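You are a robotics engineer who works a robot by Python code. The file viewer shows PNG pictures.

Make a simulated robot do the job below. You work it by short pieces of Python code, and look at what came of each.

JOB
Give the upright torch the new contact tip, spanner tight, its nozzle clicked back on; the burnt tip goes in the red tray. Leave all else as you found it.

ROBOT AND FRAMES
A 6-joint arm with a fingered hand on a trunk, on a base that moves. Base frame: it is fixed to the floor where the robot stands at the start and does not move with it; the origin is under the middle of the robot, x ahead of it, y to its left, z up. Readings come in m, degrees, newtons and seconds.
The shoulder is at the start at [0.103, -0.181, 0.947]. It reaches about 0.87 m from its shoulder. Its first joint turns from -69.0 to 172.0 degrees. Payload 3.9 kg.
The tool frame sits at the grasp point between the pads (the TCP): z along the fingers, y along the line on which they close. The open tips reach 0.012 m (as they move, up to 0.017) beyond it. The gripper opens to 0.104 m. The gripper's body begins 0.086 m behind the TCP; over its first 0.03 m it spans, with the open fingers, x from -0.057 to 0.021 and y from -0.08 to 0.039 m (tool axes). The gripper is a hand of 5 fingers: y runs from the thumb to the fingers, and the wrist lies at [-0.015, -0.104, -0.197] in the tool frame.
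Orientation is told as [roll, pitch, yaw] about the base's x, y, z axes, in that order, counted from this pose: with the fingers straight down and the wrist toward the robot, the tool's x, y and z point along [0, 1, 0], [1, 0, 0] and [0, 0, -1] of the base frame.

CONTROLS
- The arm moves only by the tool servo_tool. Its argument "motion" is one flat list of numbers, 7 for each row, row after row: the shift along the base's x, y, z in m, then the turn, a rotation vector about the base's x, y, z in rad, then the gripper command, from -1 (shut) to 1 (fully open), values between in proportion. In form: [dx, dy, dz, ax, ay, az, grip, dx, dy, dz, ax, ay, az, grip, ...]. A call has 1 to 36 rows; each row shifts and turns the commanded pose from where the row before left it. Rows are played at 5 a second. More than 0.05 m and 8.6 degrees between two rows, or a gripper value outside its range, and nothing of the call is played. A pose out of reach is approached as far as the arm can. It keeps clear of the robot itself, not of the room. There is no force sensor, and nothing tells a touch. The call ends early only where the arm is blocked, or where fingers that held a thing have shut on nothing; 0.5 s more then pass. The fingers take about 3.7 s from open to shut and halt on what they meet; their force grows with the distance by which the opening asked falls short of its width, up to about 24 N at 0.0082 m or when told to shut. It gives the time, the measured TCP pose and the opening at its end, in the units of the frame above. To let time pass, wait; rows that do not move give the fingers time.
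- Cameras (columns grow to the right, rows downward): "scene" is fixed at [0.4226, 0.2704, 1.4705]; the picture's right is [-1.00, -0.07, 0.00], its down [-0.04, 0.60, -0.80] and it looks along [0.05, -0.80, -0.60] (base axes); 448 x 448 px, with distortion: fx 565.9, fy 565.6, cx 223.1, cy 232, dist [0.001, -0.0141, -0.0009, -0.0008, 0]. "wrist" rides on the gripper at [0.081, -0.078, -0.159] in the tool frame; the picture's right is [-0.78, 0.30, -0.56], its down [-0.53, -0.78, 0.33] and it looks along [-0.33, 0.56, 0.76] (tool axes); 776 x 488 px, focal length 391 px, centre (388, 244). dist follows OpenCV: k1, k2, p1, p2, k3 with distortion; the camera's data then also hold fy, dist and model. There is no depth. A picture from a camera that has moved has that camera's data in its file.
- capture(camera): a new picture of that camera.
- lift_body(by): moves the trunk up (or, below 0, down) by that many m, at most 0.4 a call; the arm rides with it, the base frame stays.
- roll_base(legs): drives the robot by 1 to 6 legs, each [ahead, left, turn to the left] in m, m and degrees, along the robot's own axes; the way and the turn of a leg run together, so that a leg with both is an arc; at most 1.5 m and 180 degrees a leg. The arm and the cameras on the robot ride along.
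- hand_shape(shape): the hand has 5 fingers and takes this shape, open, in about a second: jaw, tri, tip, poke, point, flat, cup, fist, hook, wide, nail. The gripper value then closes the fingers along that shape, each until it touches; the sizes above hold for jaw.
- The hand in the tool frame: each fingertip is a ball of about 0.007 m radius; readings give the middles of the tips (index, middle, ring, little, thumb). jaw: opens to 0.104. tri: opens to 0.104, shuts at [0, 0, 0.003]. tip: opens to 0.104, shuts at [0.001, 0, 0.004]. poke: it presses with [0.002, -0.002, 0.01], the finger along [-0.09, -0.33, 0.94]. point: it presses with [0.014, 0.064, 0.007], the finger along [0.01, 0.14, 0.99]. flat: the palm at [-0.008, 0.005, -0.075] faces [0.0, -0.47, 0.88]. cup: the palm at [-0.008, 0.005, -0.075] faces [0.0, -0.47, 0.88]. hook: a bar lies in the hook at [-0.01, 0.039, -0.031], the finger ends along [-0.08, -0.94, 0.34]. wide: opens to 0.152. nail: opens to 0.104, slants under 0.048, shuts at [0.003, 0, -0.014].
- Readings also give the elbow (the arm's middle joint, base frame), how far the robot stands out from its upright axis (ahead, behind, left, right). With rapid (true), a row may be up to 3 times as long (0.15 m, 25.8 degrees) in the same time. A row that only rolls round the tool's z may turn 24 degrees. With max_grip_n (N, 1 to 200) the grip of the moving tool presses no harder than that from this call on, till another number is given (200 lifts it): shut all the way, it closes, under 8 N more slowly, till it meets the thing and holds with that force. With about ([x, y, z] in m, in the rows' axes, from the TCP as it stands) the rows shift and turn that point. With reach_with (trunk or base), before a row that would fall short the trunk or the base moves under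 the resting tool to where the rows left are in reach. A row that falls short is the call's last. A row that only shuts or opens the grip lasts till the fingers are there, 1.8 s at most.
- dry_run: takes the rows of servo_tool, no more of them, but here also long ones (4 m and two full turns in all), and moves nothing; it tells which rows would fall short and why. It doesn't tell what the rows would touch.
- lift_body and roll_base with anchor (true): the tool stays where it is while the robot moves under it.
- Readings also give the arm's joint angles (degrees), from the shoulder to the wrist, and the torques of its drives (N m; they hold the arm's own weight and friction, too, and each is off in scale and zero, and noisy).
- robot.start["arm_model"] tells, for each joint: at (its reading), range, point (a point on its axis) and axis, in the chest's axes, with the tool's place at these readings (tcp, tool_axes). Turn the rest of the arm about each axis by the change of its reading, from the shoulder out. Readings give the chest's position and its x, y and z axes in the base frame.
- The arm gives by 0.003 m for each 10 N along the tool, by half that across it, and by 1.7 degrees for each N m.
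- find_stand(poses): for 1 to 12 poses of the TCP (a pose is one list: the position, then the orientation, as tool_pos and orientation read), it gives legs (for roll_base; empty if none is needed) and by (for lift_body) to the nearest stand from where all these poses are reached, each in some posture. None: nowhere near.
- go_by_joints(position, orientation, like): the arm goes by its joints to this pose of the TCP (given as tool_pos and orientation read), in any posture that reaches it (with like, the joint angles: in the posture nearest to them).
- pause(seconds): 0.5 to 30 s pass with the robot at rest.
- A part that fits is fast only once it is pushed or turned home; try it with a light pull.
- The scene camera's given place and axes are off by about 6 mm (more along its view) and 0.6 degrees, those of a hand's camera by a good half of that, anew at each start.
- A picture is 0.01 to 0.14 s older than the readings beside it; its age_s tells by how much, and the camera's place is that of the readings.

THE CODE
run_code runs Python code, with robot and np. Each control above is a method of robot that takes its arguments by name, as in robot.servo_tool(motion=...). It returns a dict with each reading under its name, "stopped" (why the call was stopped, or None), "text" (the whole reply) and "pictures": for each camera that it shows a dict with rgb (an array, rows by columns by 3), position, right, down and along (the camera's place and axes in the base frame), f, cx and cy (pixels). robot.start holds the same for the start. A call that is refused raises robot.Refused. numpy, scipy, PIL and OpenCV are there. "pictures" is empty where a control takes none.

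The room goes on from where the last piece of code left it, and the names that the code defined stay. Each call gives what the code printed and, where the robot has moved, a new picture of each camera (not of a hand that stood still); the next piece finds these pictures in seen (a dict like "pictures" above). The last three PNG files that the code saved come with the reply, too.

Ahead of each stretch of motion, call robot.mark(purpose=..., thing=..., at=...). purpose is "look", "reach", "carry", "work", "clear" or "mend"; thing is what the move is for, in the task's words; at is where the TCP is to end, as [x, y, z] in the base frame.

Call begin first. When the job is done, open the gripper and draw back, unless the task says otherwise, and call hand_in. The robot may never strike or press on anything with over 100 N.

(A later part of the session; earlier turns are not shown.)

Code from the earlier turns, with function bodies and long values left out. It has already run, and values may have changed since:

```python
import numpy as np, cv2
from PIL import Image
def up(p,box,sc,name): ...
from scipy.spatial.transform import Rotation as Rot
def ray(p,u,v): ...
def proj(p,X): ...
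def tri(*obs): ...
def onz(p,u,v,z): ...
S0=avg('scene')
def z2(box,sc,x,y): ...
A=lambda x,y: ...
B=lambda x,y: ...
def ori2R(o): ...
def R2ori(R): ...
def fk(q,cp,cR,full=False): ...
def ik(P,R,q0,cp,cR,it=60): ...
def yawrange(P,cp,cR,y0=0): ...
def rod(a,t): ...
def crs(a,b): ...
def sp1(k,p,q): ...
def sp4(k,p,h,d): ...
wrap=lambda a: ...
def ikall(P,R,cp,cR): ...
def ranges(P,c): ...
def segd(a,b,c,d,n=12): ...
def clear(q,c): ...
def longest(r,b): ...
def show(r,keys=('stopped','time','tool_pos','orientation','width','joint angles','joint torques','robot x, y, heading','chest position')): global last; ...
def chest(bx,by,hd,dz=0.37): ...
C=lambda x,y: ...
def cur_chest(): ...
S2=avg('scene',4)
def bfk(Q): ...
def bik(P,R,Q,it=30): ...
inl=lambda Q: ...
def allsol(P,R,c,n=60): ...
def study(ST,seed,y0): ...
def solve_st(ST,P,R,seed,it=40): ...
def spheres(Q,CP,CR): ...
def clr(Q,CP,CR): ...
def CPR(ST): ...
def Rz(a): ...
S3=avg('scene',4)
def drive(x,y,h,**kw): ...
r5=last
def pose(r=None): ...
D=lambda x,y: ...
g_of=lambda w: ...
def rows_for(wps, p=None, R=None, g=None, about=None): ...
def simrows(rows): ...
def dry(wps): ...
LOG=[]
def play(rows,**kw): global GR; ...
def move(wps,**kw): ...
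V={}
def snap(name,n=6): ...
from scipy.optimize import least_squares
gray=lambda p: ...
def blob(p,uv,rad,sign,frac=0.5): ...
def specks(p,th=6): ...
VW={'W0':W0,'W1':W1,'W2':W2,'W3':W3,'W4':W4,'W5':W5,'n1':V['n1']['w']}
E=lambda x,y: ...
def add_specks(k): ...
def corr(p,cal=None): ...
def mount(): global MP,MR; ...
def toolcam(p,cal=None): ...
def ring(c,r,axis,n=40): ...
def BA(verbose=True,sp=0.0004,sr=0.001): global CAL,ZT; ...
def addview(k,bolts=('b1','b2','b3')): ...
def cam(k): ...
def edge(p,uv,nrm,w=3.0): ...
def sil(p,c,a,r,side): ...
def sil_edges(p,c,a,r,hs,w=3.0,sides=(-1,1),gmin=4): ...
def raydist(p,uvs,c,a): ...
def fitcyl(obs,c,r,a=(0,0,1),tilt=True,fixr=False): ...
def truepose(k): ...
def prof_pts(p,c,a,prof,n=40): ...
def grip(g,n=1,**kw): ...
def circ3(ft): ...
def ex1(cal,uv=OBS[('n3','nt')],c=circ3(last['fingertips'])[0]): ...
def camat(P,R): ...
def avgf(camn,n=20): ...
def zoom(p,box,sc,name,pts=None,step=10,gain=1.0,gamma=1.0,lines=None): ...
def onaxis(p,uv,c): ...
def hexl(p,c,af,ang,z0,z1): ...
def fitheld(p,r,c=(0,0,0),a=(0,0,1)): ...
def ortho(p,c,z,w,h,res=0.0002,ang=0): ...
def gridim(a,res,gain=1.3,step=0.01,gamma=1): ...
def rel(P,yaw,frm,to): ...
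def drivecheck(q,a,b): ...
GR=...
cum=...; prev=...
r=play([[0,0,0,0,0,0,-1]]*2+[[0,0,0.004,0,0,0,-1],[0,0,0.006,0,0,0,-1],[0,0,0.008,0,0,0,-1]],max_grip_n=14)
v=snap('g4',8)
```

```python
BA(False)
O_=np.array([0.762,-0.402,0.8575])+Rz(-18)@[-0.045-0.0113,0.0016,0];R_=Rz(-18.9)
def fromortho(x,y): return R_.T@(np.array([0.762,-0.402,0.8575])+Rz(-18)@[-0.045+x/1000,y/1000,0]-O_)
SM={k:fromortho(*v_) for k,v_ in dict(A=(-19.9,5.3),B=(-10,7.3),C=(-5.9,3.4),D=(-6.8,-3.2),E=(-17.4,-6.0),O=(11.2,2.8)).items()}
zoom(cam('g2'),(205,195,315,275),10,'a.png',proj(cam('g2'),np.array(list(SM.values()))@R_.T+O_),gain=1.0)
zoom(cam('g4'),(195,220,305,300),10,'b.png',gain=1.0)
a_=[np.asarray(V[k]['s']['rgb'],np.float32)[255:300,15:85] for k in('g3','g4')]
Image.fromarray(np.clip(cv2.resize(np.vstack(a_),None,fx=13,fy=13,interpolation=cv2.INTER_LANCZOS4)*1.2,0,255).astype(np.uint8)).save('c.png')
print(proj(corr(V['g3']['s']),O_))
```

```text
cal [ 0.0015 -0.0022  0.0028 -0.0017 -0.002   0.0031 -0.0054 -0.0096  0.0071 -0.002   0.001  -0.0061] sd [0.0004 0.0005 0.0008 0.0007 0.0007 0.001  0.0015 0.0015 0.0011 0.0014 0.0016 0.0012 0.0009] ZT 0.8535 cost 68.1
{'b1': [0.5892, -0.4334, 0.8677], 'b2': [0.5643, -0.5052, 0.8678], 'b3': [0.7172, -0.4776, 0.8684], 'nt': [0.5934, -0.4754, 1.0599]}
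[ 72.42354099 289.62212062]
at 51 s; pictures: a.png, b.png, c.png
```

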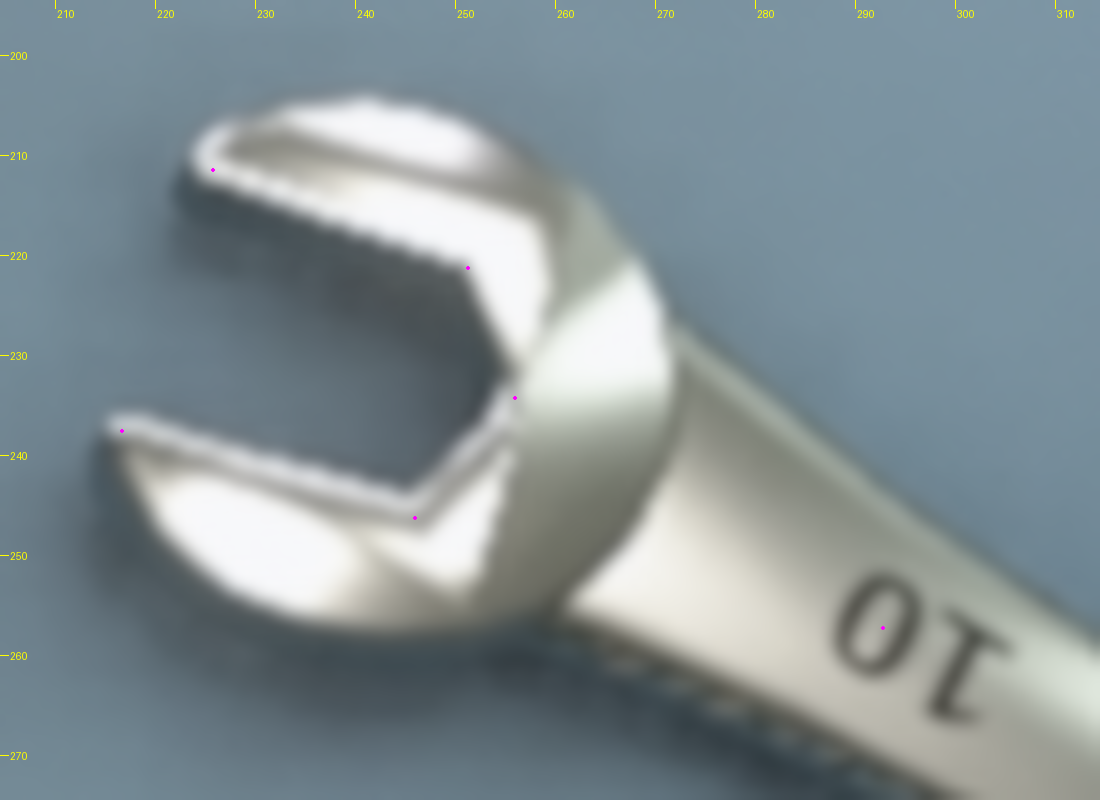

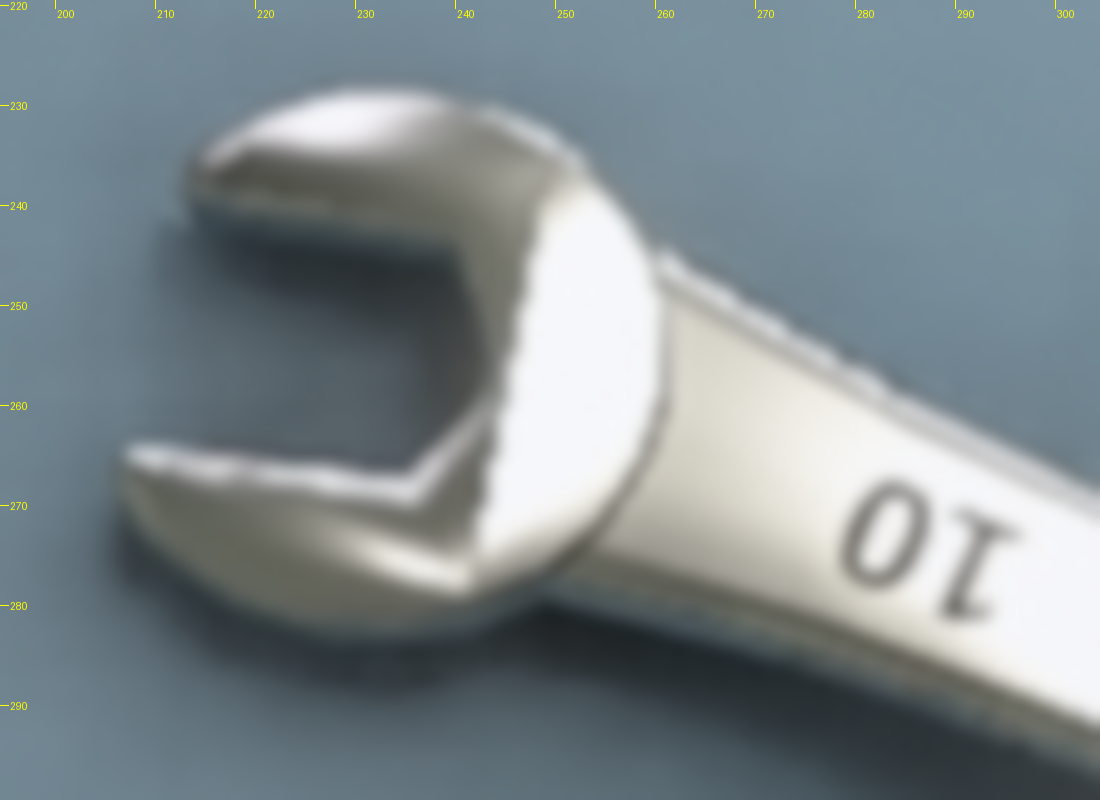

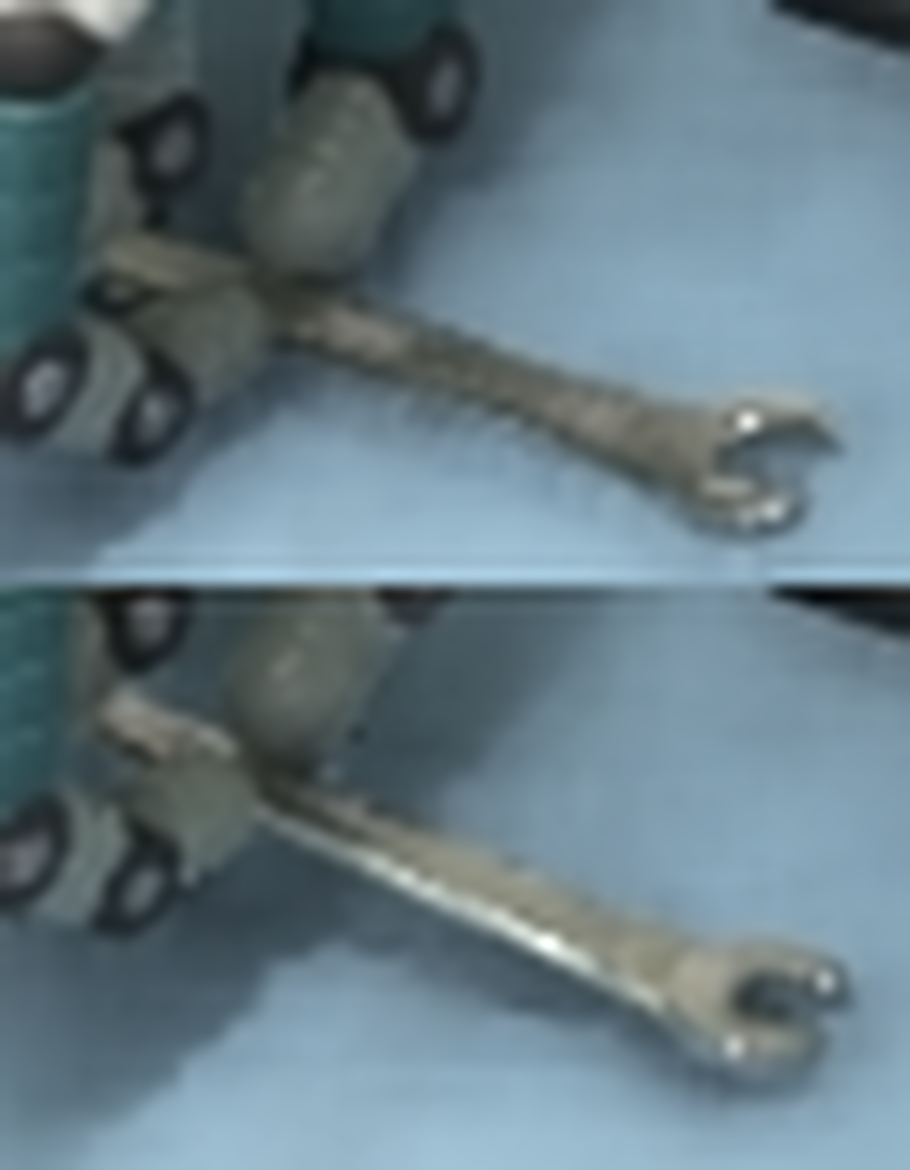

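```python
c4=cam('g4');F=lambda x,y:z2((195,220),10,x,y)
obs=dict(A=F(205,203),B=F(460,241),C=F(503,375),D=F(415,501),E=F(130,458),O=F(885,533))
def fitsp(obsl,x0=None,prior=None):
    def f(x):
        Rr=R_@Rot.from_euler('ZYX',x[3:]).as_matrix()
        return np.concatenate([(proj(p,x[:3]+Rr@X)-uv)*w for p,X,uv,w in obsl]+([prior(x[:3],Rr)] if prior else []))
    o=least_squares(f,np.r_[O_,0,0,0] if x0 is None else x0,x_scale=[.001]*3+[.01]*3);sd=np.sqrt(np.diag(np.linalg.inv(o.jac.T@o.jac)))*0.4
    print(o.x[:3].round(4),'yaw,pitch,roll',np.degrees(o.x[3:]).round(1),'sd',sd[:3].round(4),np.degrees(sd[3:]).round(1),'res',np.abs(o.fun).max().round(2));return o.x
ol=[(c4,SM[k],np.array(uv),1) for k,uv in obs.items()]
fitsp(ol)
sc=corr(V['g4']['s'])
p3,R3=truepose('g3');p4,R4=truepose('g4');Gm=np.array([0.073,0,-0.002]);Gt=R3.T@(O_+R_@Gm-p3);print(Gt,O_)
fitsp(ol+[(sc,np.zeros(3),np.array([72.42+22/13,289.62+(1000-585-462)/13]),1)],prior=lambda o,Rr:(o+Rr@Gm-p4-R4@Gt)*400)
```

```text
[ 0.7076 -0.3878  0.8582] yaw,pitch,roll [  0.9 -16.5  10.6] sd [0.0002 0.0005 0.0013] [1.3 2.8 3.2] res 0.83
[ 0.00264859 -0.00230452 -0.01082887] [ 0.70894995 -0.38308065  0.8575    ]
[ 0.7074 -0.3882  0.8593] yaw,pitch,roll [  2.4 -13.1   7.8] sd [0.0001 0.0002 0.0005] [0.5 0.8 3. ] res 0.84
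at 51 s; pictures: none, as the robot has not moved
```

```python
robot.mark(purpose='mend',thing='spanner',at=[0.779,-0.406,0.862])
r=play([[0.0003,0,-0.007,0,0,0,-1],[0.0003,0,-0.007,0,0,0,-1],[0,0,-0.0035,0,0,0,-1],[0,0,0,0,0,0,g_of(0.022)]]+[[0,0,0.0135,0,0,0,g_of(0.022)]]*3)
r=robot.hand_shape(shape='tri');show(r);GR=1.0
v=snap('g5',8);addview('g5');BA(False)
Image.fromarray(np.vstack([gridim(ortho(cam(k),[0.762,-0.402],0.8575,0.16,0.04,0.00014,-18),0.00014) for k in('g1','g5')])).save('a.png')
```

```text
stopped: None | time: 53.0 | tool_pos: [0.7795, -0.4056, 0.8849] | orientation: [-0.2, 0.0, 70.8] | width: 0.0215 | joint angles: [32.4, 35.4, 0.0, 54.6, 66.2, -90.7, -87.7] | joint torques: [14.91, 9.7, -0.16, 5.85, 0.09, -0.01, -0.09]
stopped: None | time: 53.9 | tool_pos: [0.7798, -0.4058, 0.8848] | orientation: [-0.2, -0.1, 70.8] | width: 0.0932 | joint angles: [32.5, 35.4, 0.0, 54.3, 66.2, -90.7, -87.9] | joint torques: [14.35, 9.95, -0.27, 6.11, 0.04, -0.02, -0.04] | robot x, y, heading: [0.2936, 0.0137, 1.6] | chest position: [0.2655, 0.0096, 1.3497]
cal [ 0.0014 -0.0022  0.0028 -0.0017 -0.0019  0.0032 -0.0055 -0.0095  0.0069 -0.0021  0.0011 -0.006 ] sd [0.0004 0.0005 0.0008 0.0007 0.0007 0.001  0.0015 0.0015 0.0011 0.0014 0.0016 0.0012 0.0009] ZT 0.8535 cost 73.0
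{'b1': [0.5891, -0.4332, 0.8677], 'b2': [0.5643, -0.505, 0.8678], 'b3': [0.7171, -0.4775, 0.8684], 'nt': [0.5933, -0.4753, 1.0598]}
at 54 s; pictures: scene, wrist, a.png
```

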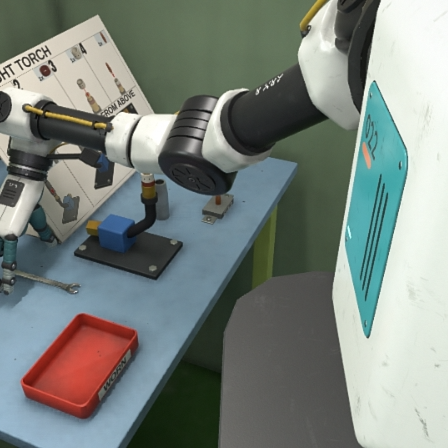

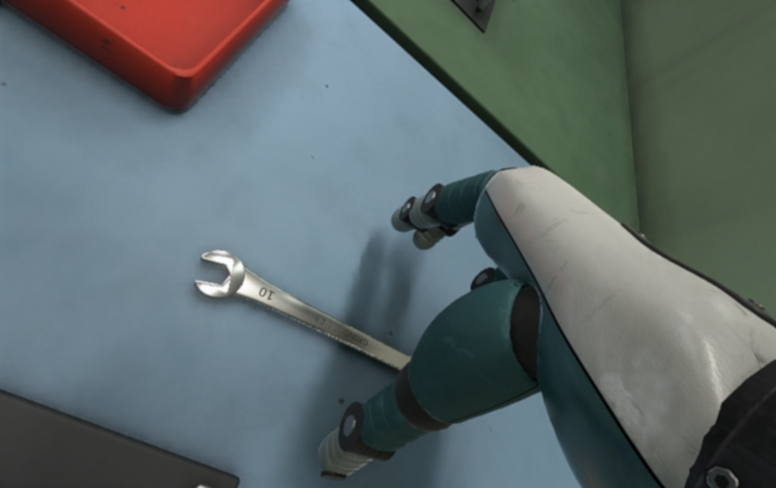

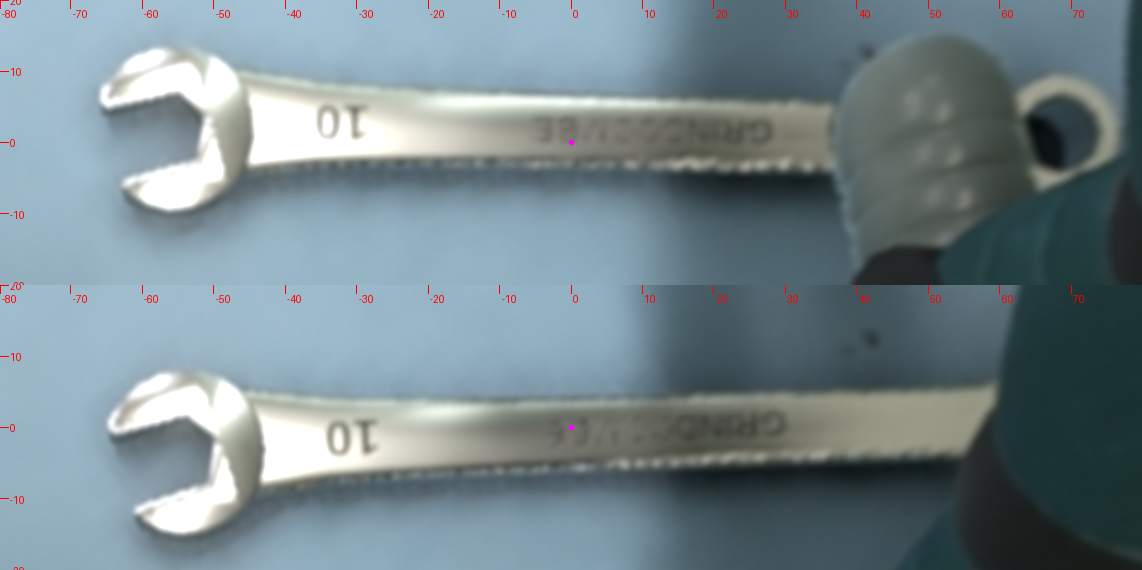

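```python
CM=dict(p=(truepose('g5')[0]+pose()[0])/2,R=truepose('g5')[1])
_rows_for=rows_for;_play=play
def rows_for(wps,p=None,R=None,g=None): return _rows_for(wps,CM['p'] if p is None else p,CM['R'] if R is None else R,g)
def play(rows,**kw):
    r=_play(rows,**kw)
    if r['stopped']: CM['p'],CM['R']=pose()
    else:
        for w in np.array(rows,float): CM['p']=CM['p']+w[:3];CM['R']=Rot.from_rotvec(w[3:6]).as_matrix()@CM['R']
    p,R=pose();print('  dev mm',((p-CM['p'])*1000).round(1),'deg',np.degrees(Rot.from_matrix(R@CM['R'].T).as_rotvec()).round(1),'tips',np.array(r['fingertips'])[[0,1,4]].tolist())
    return r
SPG=np.array([0.762,-0.402,0])+Rz(-18)@np.array([0.018,-0.0002,0])
r=move([(SPG+[0,0,0.871],73.8,g_of(0.022),0.0015),(SPG+[0,0,0.8615],73.8,None,0.002)])
v=snap('g6',8);addview('g6');print(truepose('g6')[0])
zoom(v['w'],(200,170,480,420),4,'b.png',step=20,gain=1.4)
zoom(v['s'],(0,220,100,310),9,'a.png',step=20,gain=1.3)
```

```text
stopped: None | time: 57.6 | tool_pos: [0.7799, -0.4072, 0.8618] | orientation: [0.2, -0.2, 73.8] | width: 0.0243 | joint angles: [38.9, 32.9, 0.0, 40.7, 61.8, -89.9, -97.9] | joint torques: [14.48, 8.94, -0.16, 5.81, 0.12, -0.12, 0.02]
  dev mm [0.8 0.6 0.3] deg [0.2 0.1 0. ] tips [[0.0081, 0.0179, 0.0039], [-0.0094, 0.0187, 0.004], [-0.0002, -0.0188, 0.0028]]
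[ 0.78081121 -0.40867784  0.86168227]
at 58 s; pictures: scene, wrist, b.png, a.png
```

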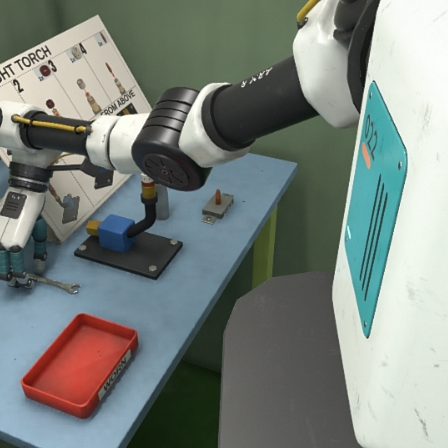

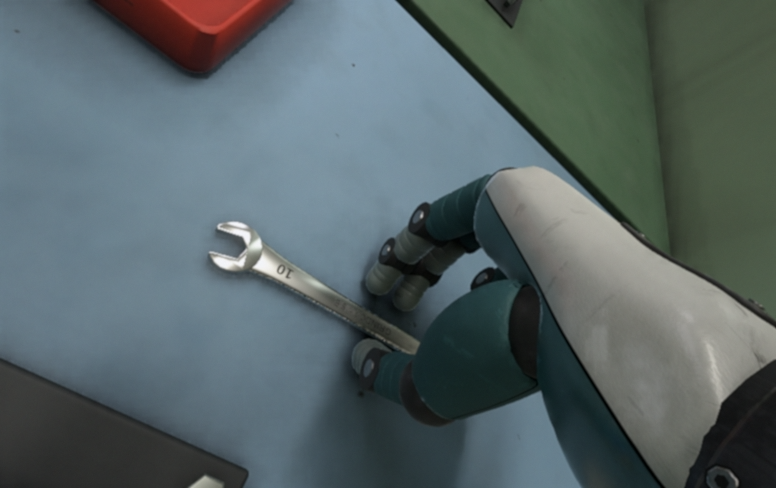

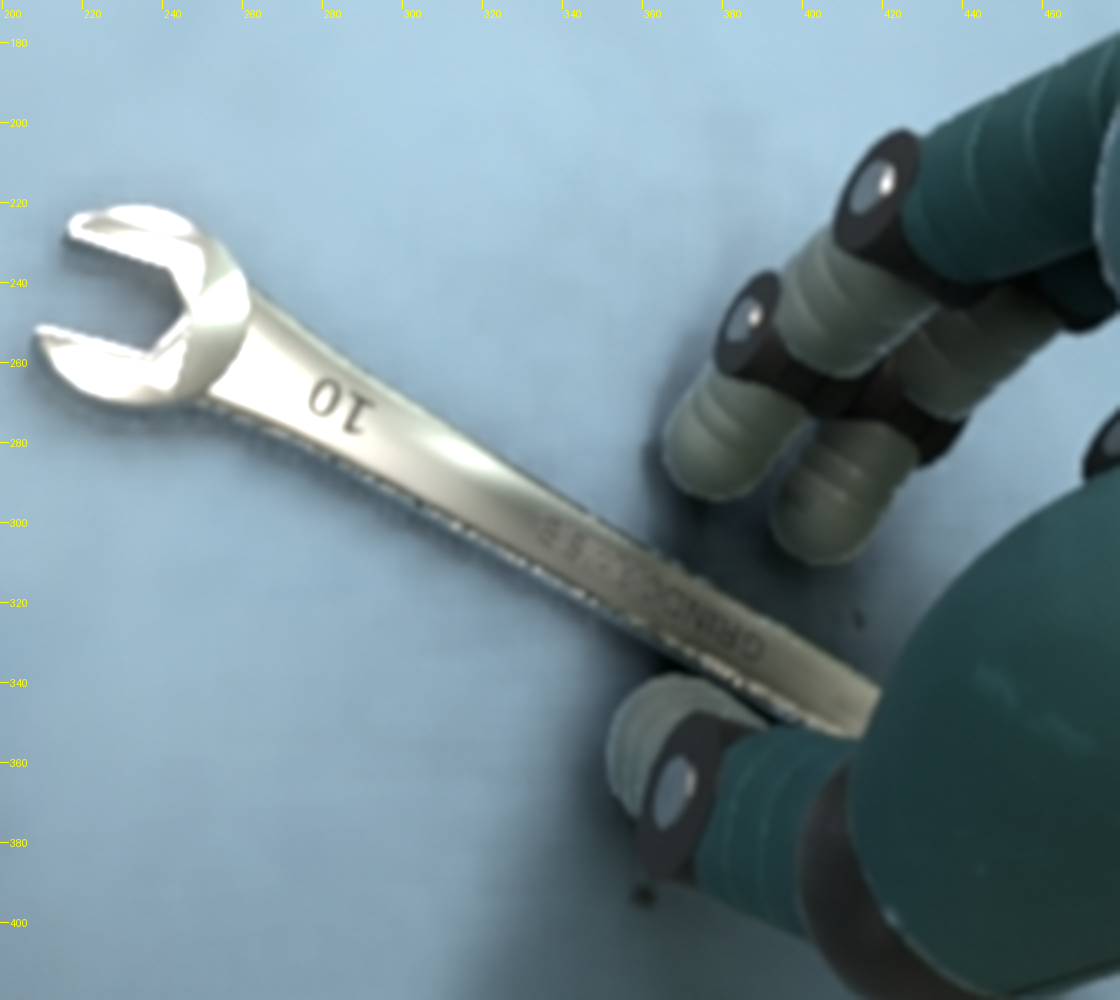

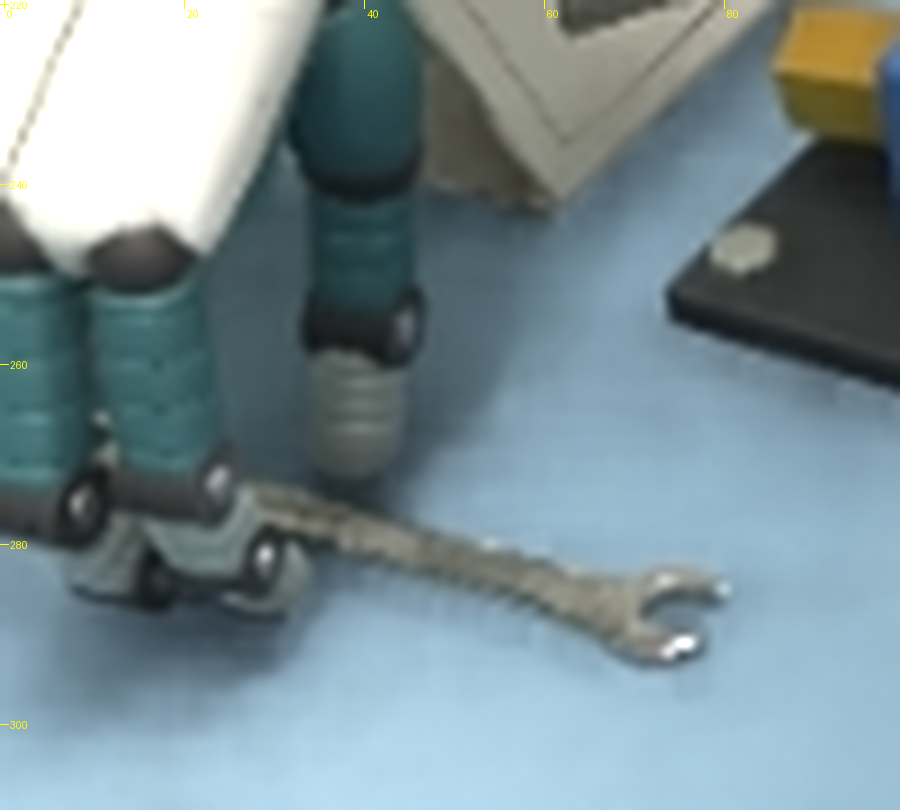

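```python
r=play([[0,0,-0.0015,0,0,0,GR]]*2)
v=snap('g7',8);addview('g7');print(truepose('g7')[0])
def track(pa,pb,uv,rad=12,guess=(0,0),srch=10):
    a=gray(pa).astype(np.float32);b=gray(pb).astype(np.float32)
    T=cv2.getRectSubPix(a,(2*rad+1,)*2,(float(uv[0]),float(uv[1])));I=cv2.getRectSubPix(b,(2*(rad+srch)+1,)*2,(float(uv[0]+guess[0]),float(uv[1]+guess[1])))
    f=lambda x:cv2.resize(x,None,fx=10,fy=10,interpolation=cv2.INTER_LANCZOS4)
    m=cv2.matchTemplate(f(I),f(T),cv2.TM_CCOEFF_NORMED);_,mx,_,l=cv2.minMaxLoc(m)
    return np.array(l)/10-srch+guess,round(mx,2)
for uv in[(290,270),(353,65),(205,62),(243,470)]:
    X=onz(corr(VW['g6']),*uv,0.857);print(uv,track(VW['g6'],VW['g7'],uv,8),(proj(corr(VW['g6']),X+[0,0,0.003])-proj(corr(VW['g6']),X)).round(1))
for uv in[(385,250),(405,300),(369,368)]:print('finger',track(VW['g6'],VW['g7'],uv,8))
```

```text
stopped: None | time: 58.4 | tool_pos: [0.7805, -0.4078, 0.8606] | orientation: [0.2, -0.2, 73.7] | width: 0.0219 | joint angles: [39.6, 32.8, 0.0, 39.4, 61.4, -89.6, -98.6] | joint torques: [13.87, 8.19, -0.16, 4.97, -0.24, 0.09, -0.15]
  dev mm [ 1.4 -0.   2.1] deg [ 0.2  0.1 -0.1] tips [[0.0083, 0.0147, 0.0025], [-0.0092, 0.0149, 0.0031], [0.0006, -0.0145, 0.0025]]
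[ 0.78023774 -0.40905516  0.86128121]
(290, 270) (array([ 1.1, -1.5]), 0.99) [ 2.4 -1.9]
(353, 65) (array([ 0.7, -1.4]), 1.0) [ 2.3 -3.3]
(205, 62) (array([ 0.7, -1.4]), 0.99) [ 1.2 -4.4]
(243, 470) (array([ 1.4, -2. ]), 1.0) [2.3 0.9]
finger (array([-0.8,  1.7]), 0.99)
finger (array([-0.7,  2.3]), 0.98)
finger (array([ 0.8, -3.4]), 0.97)
at 58 s; pictures: scene, wrist
```

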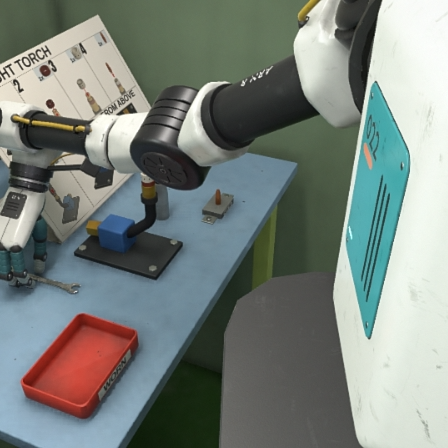

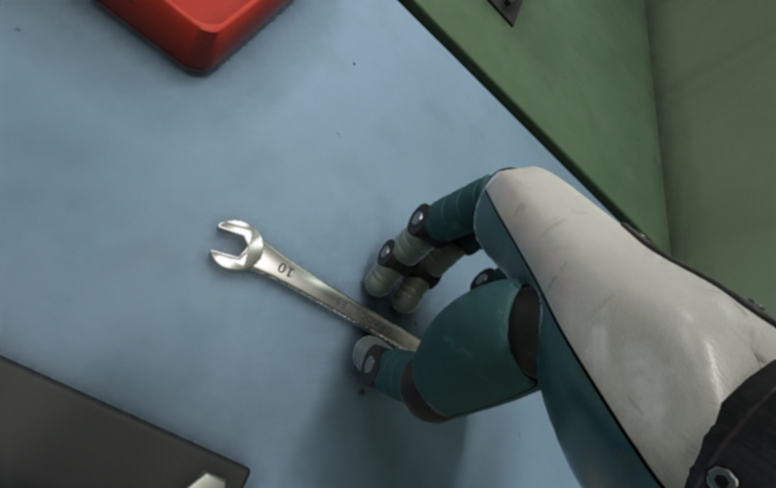

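```python
r=play([[0,0,0,0,0,0,-1]]*2,max_grip_n=16)
v=snap('g8',8);addview('g8');print(truepose('g8')[0])
zoom(v['w'],(200,170,480,420),4,'b.png',step=20,gain=1.4)
zoom(v['s'],(0,220,100,310),9,'a.png',step=20,gain=1.3)
```

```text
stopped: None | time: 59.5 | tool_pos: [0.7797, -0.4076, 0.8614] | orientation: [0.0, -0.4, 73.8] | width: 0.0113 | joint angles: [39.8, 32.7, 0.0, 39.1, 61.5, -89.6, -98.8] | joint torques: [13.52, 9.09, -0.15, 4.33, -0.51, 0.12, -0.15]
  dev mm [0.6 0.2 2.9] deg [ 0.4 -0.1 -0. ] tips [[0.0084, 0.011, 0.0034], [-0.0095, 0.0109, 0.0034], [0.0001, -0.0092, 0.0018]]
[ 0.78162694 -0.40692839  0.86121692]
at 59 s; pictures: scene, wrist, b.png, a.png
```

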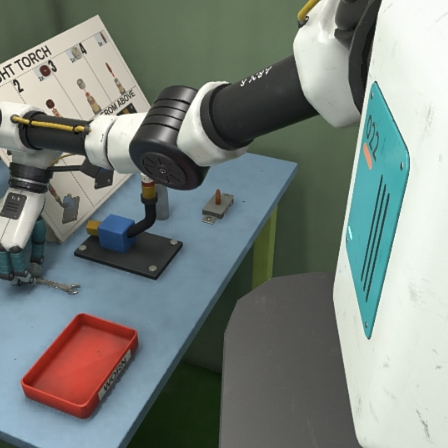

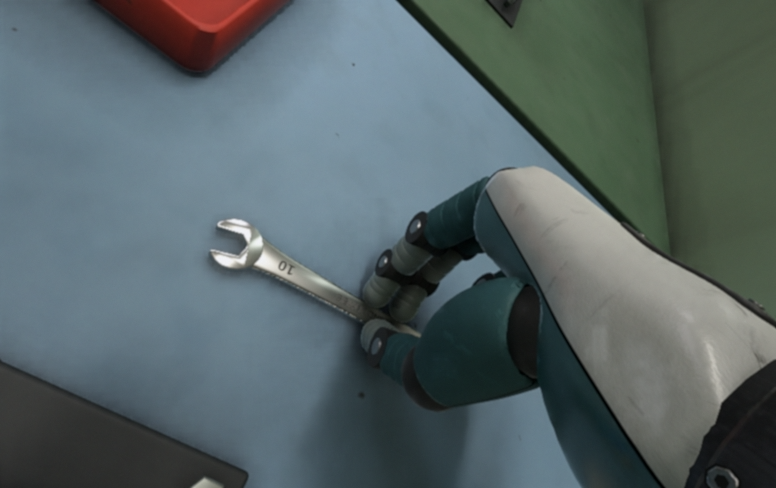

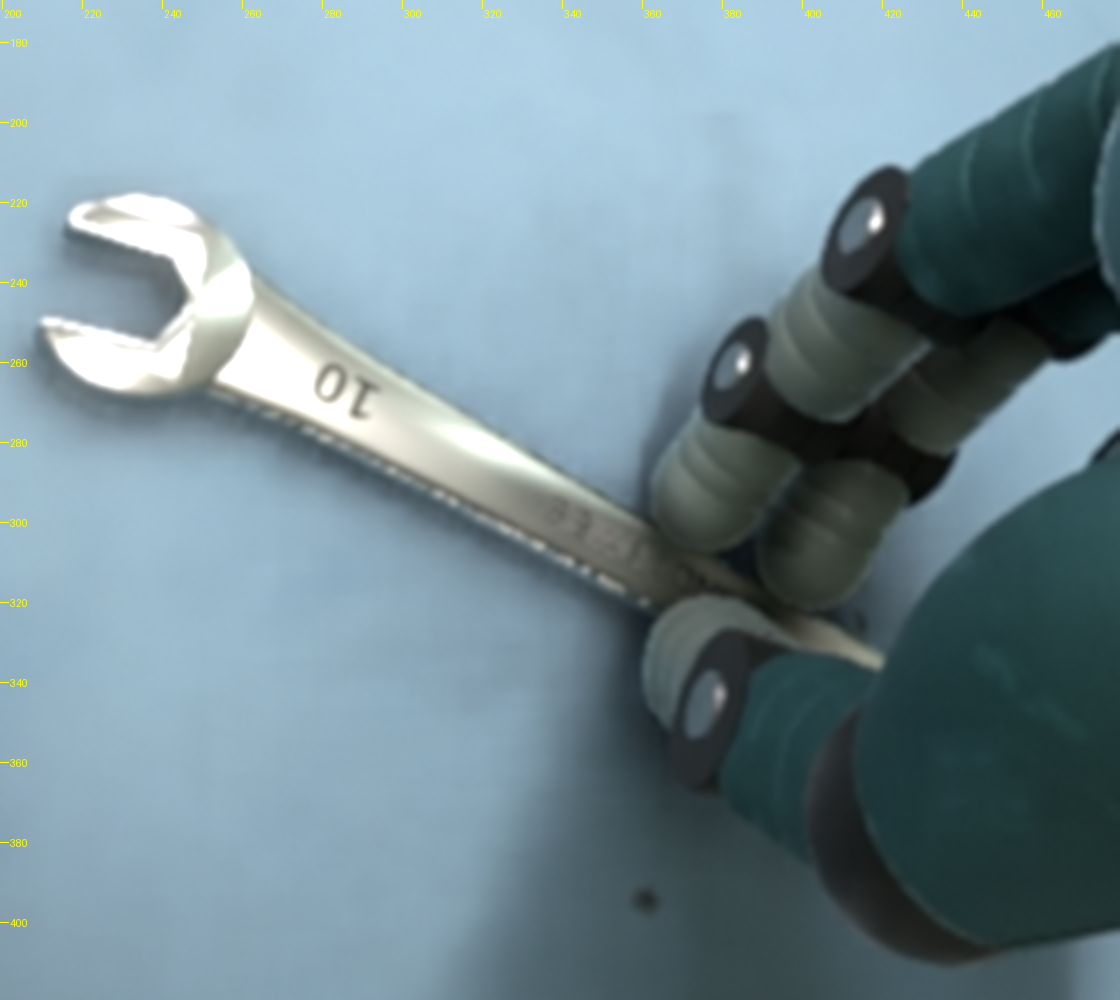

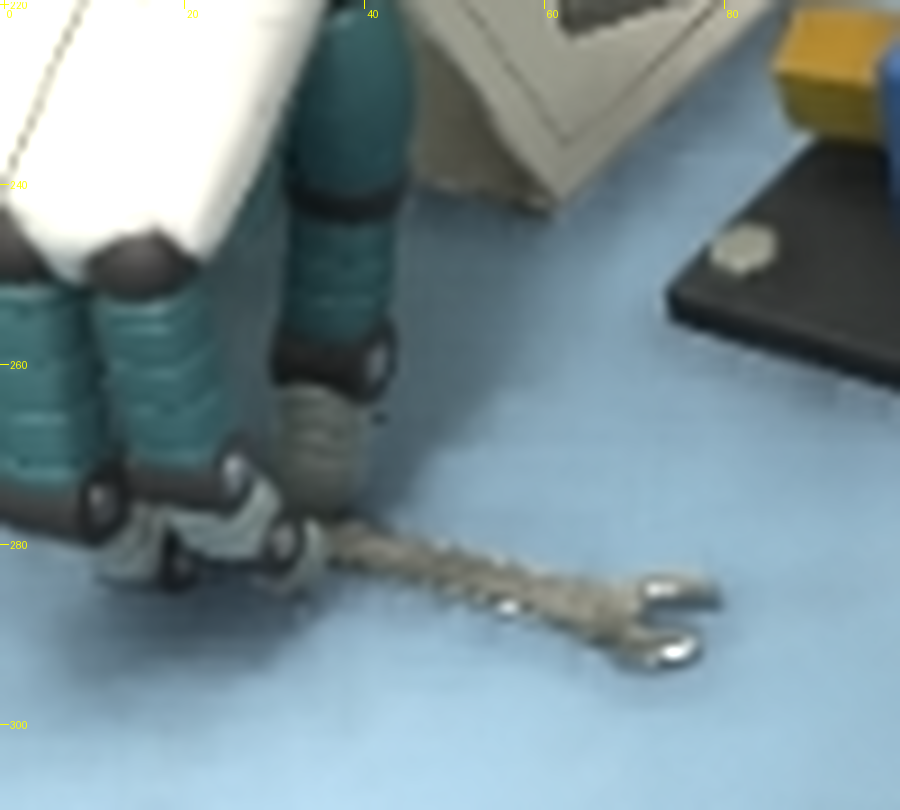

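```python
robot.mark(purpose='carry',thing='spanner',at=[0.65,-0.53,1.04])
r=play([[0,0,0.003,0,0,0,-1],[0,0,0.004,0,0,0,-1],[0,0,0.006,0,0,0,-1],[0,0,0.008,0,0,0,-1]])
v=snap('g9',8);addview('g9');print(truepose('g9')[0])
zoom(v['w'],(200,170,480,420),4,'b.png',step=20,gain=1.4)
zoom(v['s'],(0,220,100,310),9,'a.png',step=20,gain=1.3)
```

```text
stopped: stopped in row 4: the held thing left the tool; the commanded pose is now the measured one | time: 61.0 | tool_pos: [0.7786, -0.4083, 0.8796] | orientation: [0.3, -0.2, 73.8] | width: 0.0 | joint angles: [35.7, 34.5, 0.0, 48.7, 64.3, -92.2, -93.1] | joint torques: [15.31, 9.19, -0.27, 5.88, -0.02, 0.02, -0.07]
time: 61.0
tool_pos: [0.7786, -0.4083, 0.8796]
orientation: [0.3, -0.2, 73.8]
width: 0.0
shape: tri
fingertips: [[0.0087, 0.0043, 0.0036], [-0.0084, 0.0041, 0.004], [-0.0254, -0.007, -0.0558], [-0.0358, -0.0076, -0.0626], [0.0009, -0.0036, 0.0017]]
joint angles: [35.7, 34.5, 0.0, 48.7, 64.3, -92.2, -93.1]
joint torques: [15.31, 9.19, -0.27, 5.88, -0.02, 0.02, -0.07]
elbow: [0.5021, -0.347, 1.1449]
joints allow a turn about the tool's z of: [220.0, -10.0]
trunk travel left (down, up): [-0.452, 0.005]
robot x, y, heading: [0.2936, 0.0137, 1.6]
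stands out: [0.536, 0.308, 0.284, 0.601]
chest position: [0.2652, 0.0099, 1.3477]
chest axes: [[0.9994, 0.0337, -0.0013], [-0.0337, 0.9994, 0.0037], [0.0015, -0.0036, 1.0]]
stopped in row 4: the held thing left the tool; the commanded pose is now the measured one
  dev mm [0. 0. 0.] deg [0. 0. 0.] tips [[0.0087, 0.0043, 0.0036], [-0.0084, 0.0041, 0.004], [0.0009, -0.0036, 0.0017]]
[ 0.77850882 -0.40861739  0.8799773 ]
at 61 s; pictures: scene, wrist, b.png, a.png
```

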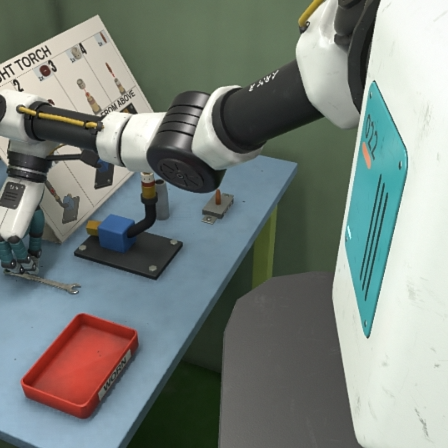

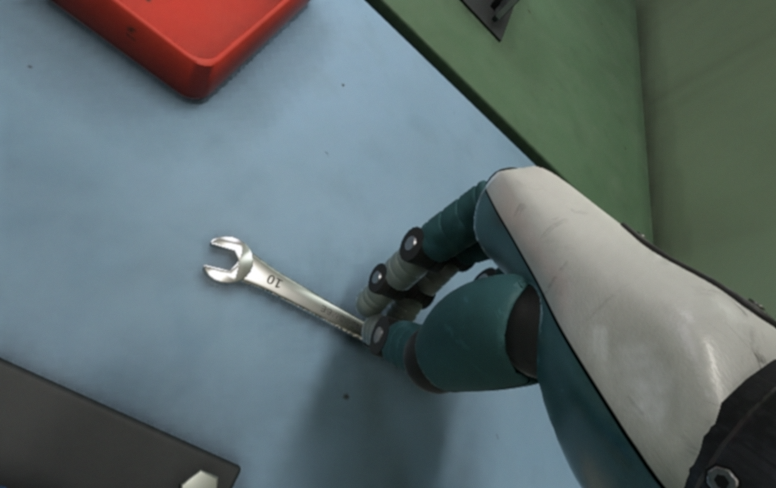

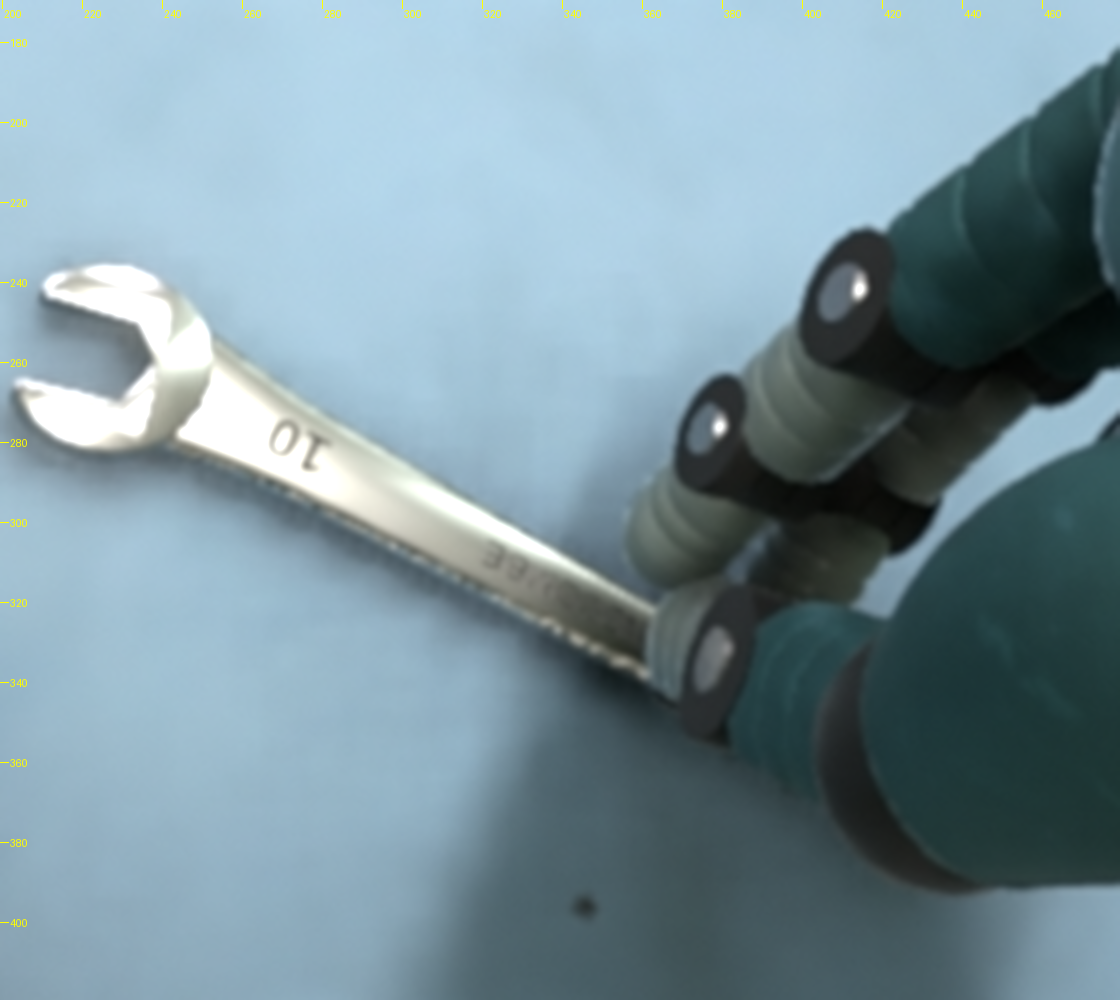

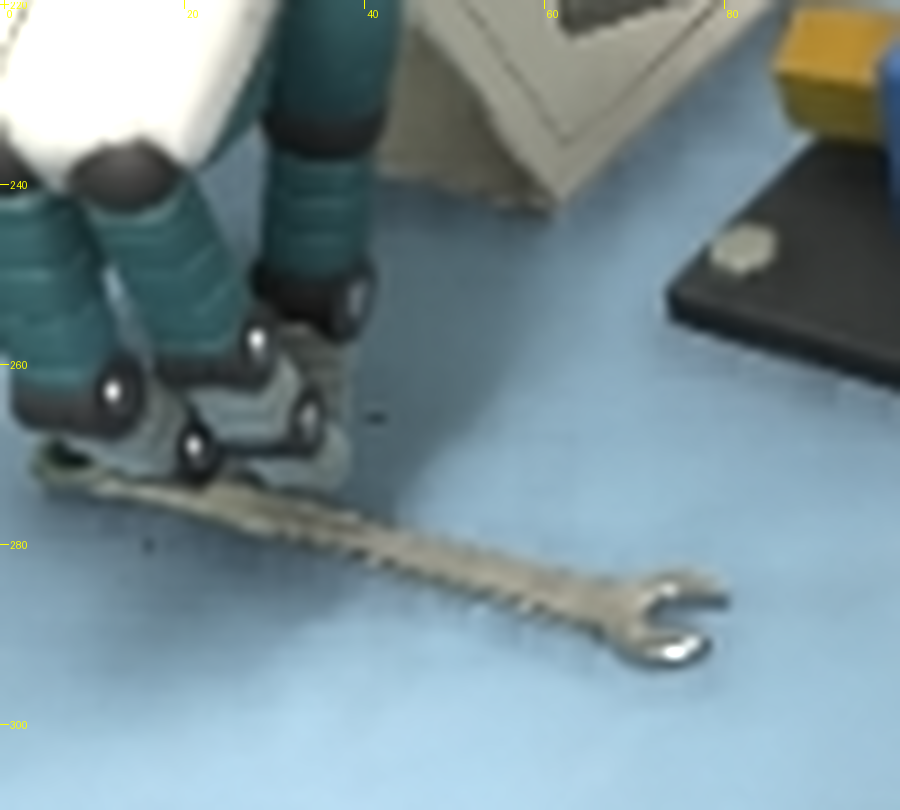

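```python
def crop(p,box,sc,gain=1.5):
    a=np.asarray(p['rgb'],np.float32)[box[1]:box[3],box[0]:box[2]]
    return np.clip(cv2.resize(a,None,fx=sc,fy=sc,interpolation=cv2.INTER_LANCZOS4)*gain,0,255).astype(np.uint8)
Image.fromarray(np.vstack([np.hstack([crop(S0,(325,180,365,220),10),crop(S0,(408,180,448,220),10),crop(S2,(300,205,340,245),10)]),np.hstack([crop(S2,(190,240,230,280),10),crop(S3,(180,160,220,200),10),crop(S3,(78,172,118,212),10)]),np.hstack([crop(V['g1']['s'],(0,235,40,275),10),crop(V['g1']['s'],(20,218,60,258),10),crop(V['g4']['s'],(12,248,52,288),10)])])).save('a.png')
Image.fromarray(np.hstack([crop(VW['t2'],(305,418,375,488),8,1.8),crop(VW['g1'],(375,240,445,310),8,1.8)])).save('b.png')
BA(False)
Image.fromarray(np.vstack([gridim(ortho(cam(k),[0.762,-0.402],0.8575,0.16,0.04,0.00014,-18),0.00014) for k in('t2','g9')])).save('c.png')
```

```text
cal [ 0.0014 -0.002   0.0034 -0.0018 -0.002   0.0031 -0.0057 -0.0094  0.0079 -0.0021  0.0011 -0.0061] sd [0.0004 0.0004 0.0008 0.0007 0.0006 0.001  0.0015 0.0015 0.0011 0.0014 0.0016 0.0012 0.0008] ZT 0.8531 cost 83.9
{'b1': [0.5893, -0.4335, 0.8673], 'b2': [0.5645, -0.5053, 0.8674], 'b3': [0.7173, -0.4778, 0.868], 'nt': [0.5936, -0.4755, 1.0594]}
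at 61 s; pictures: a.png, b.png, c.png
```

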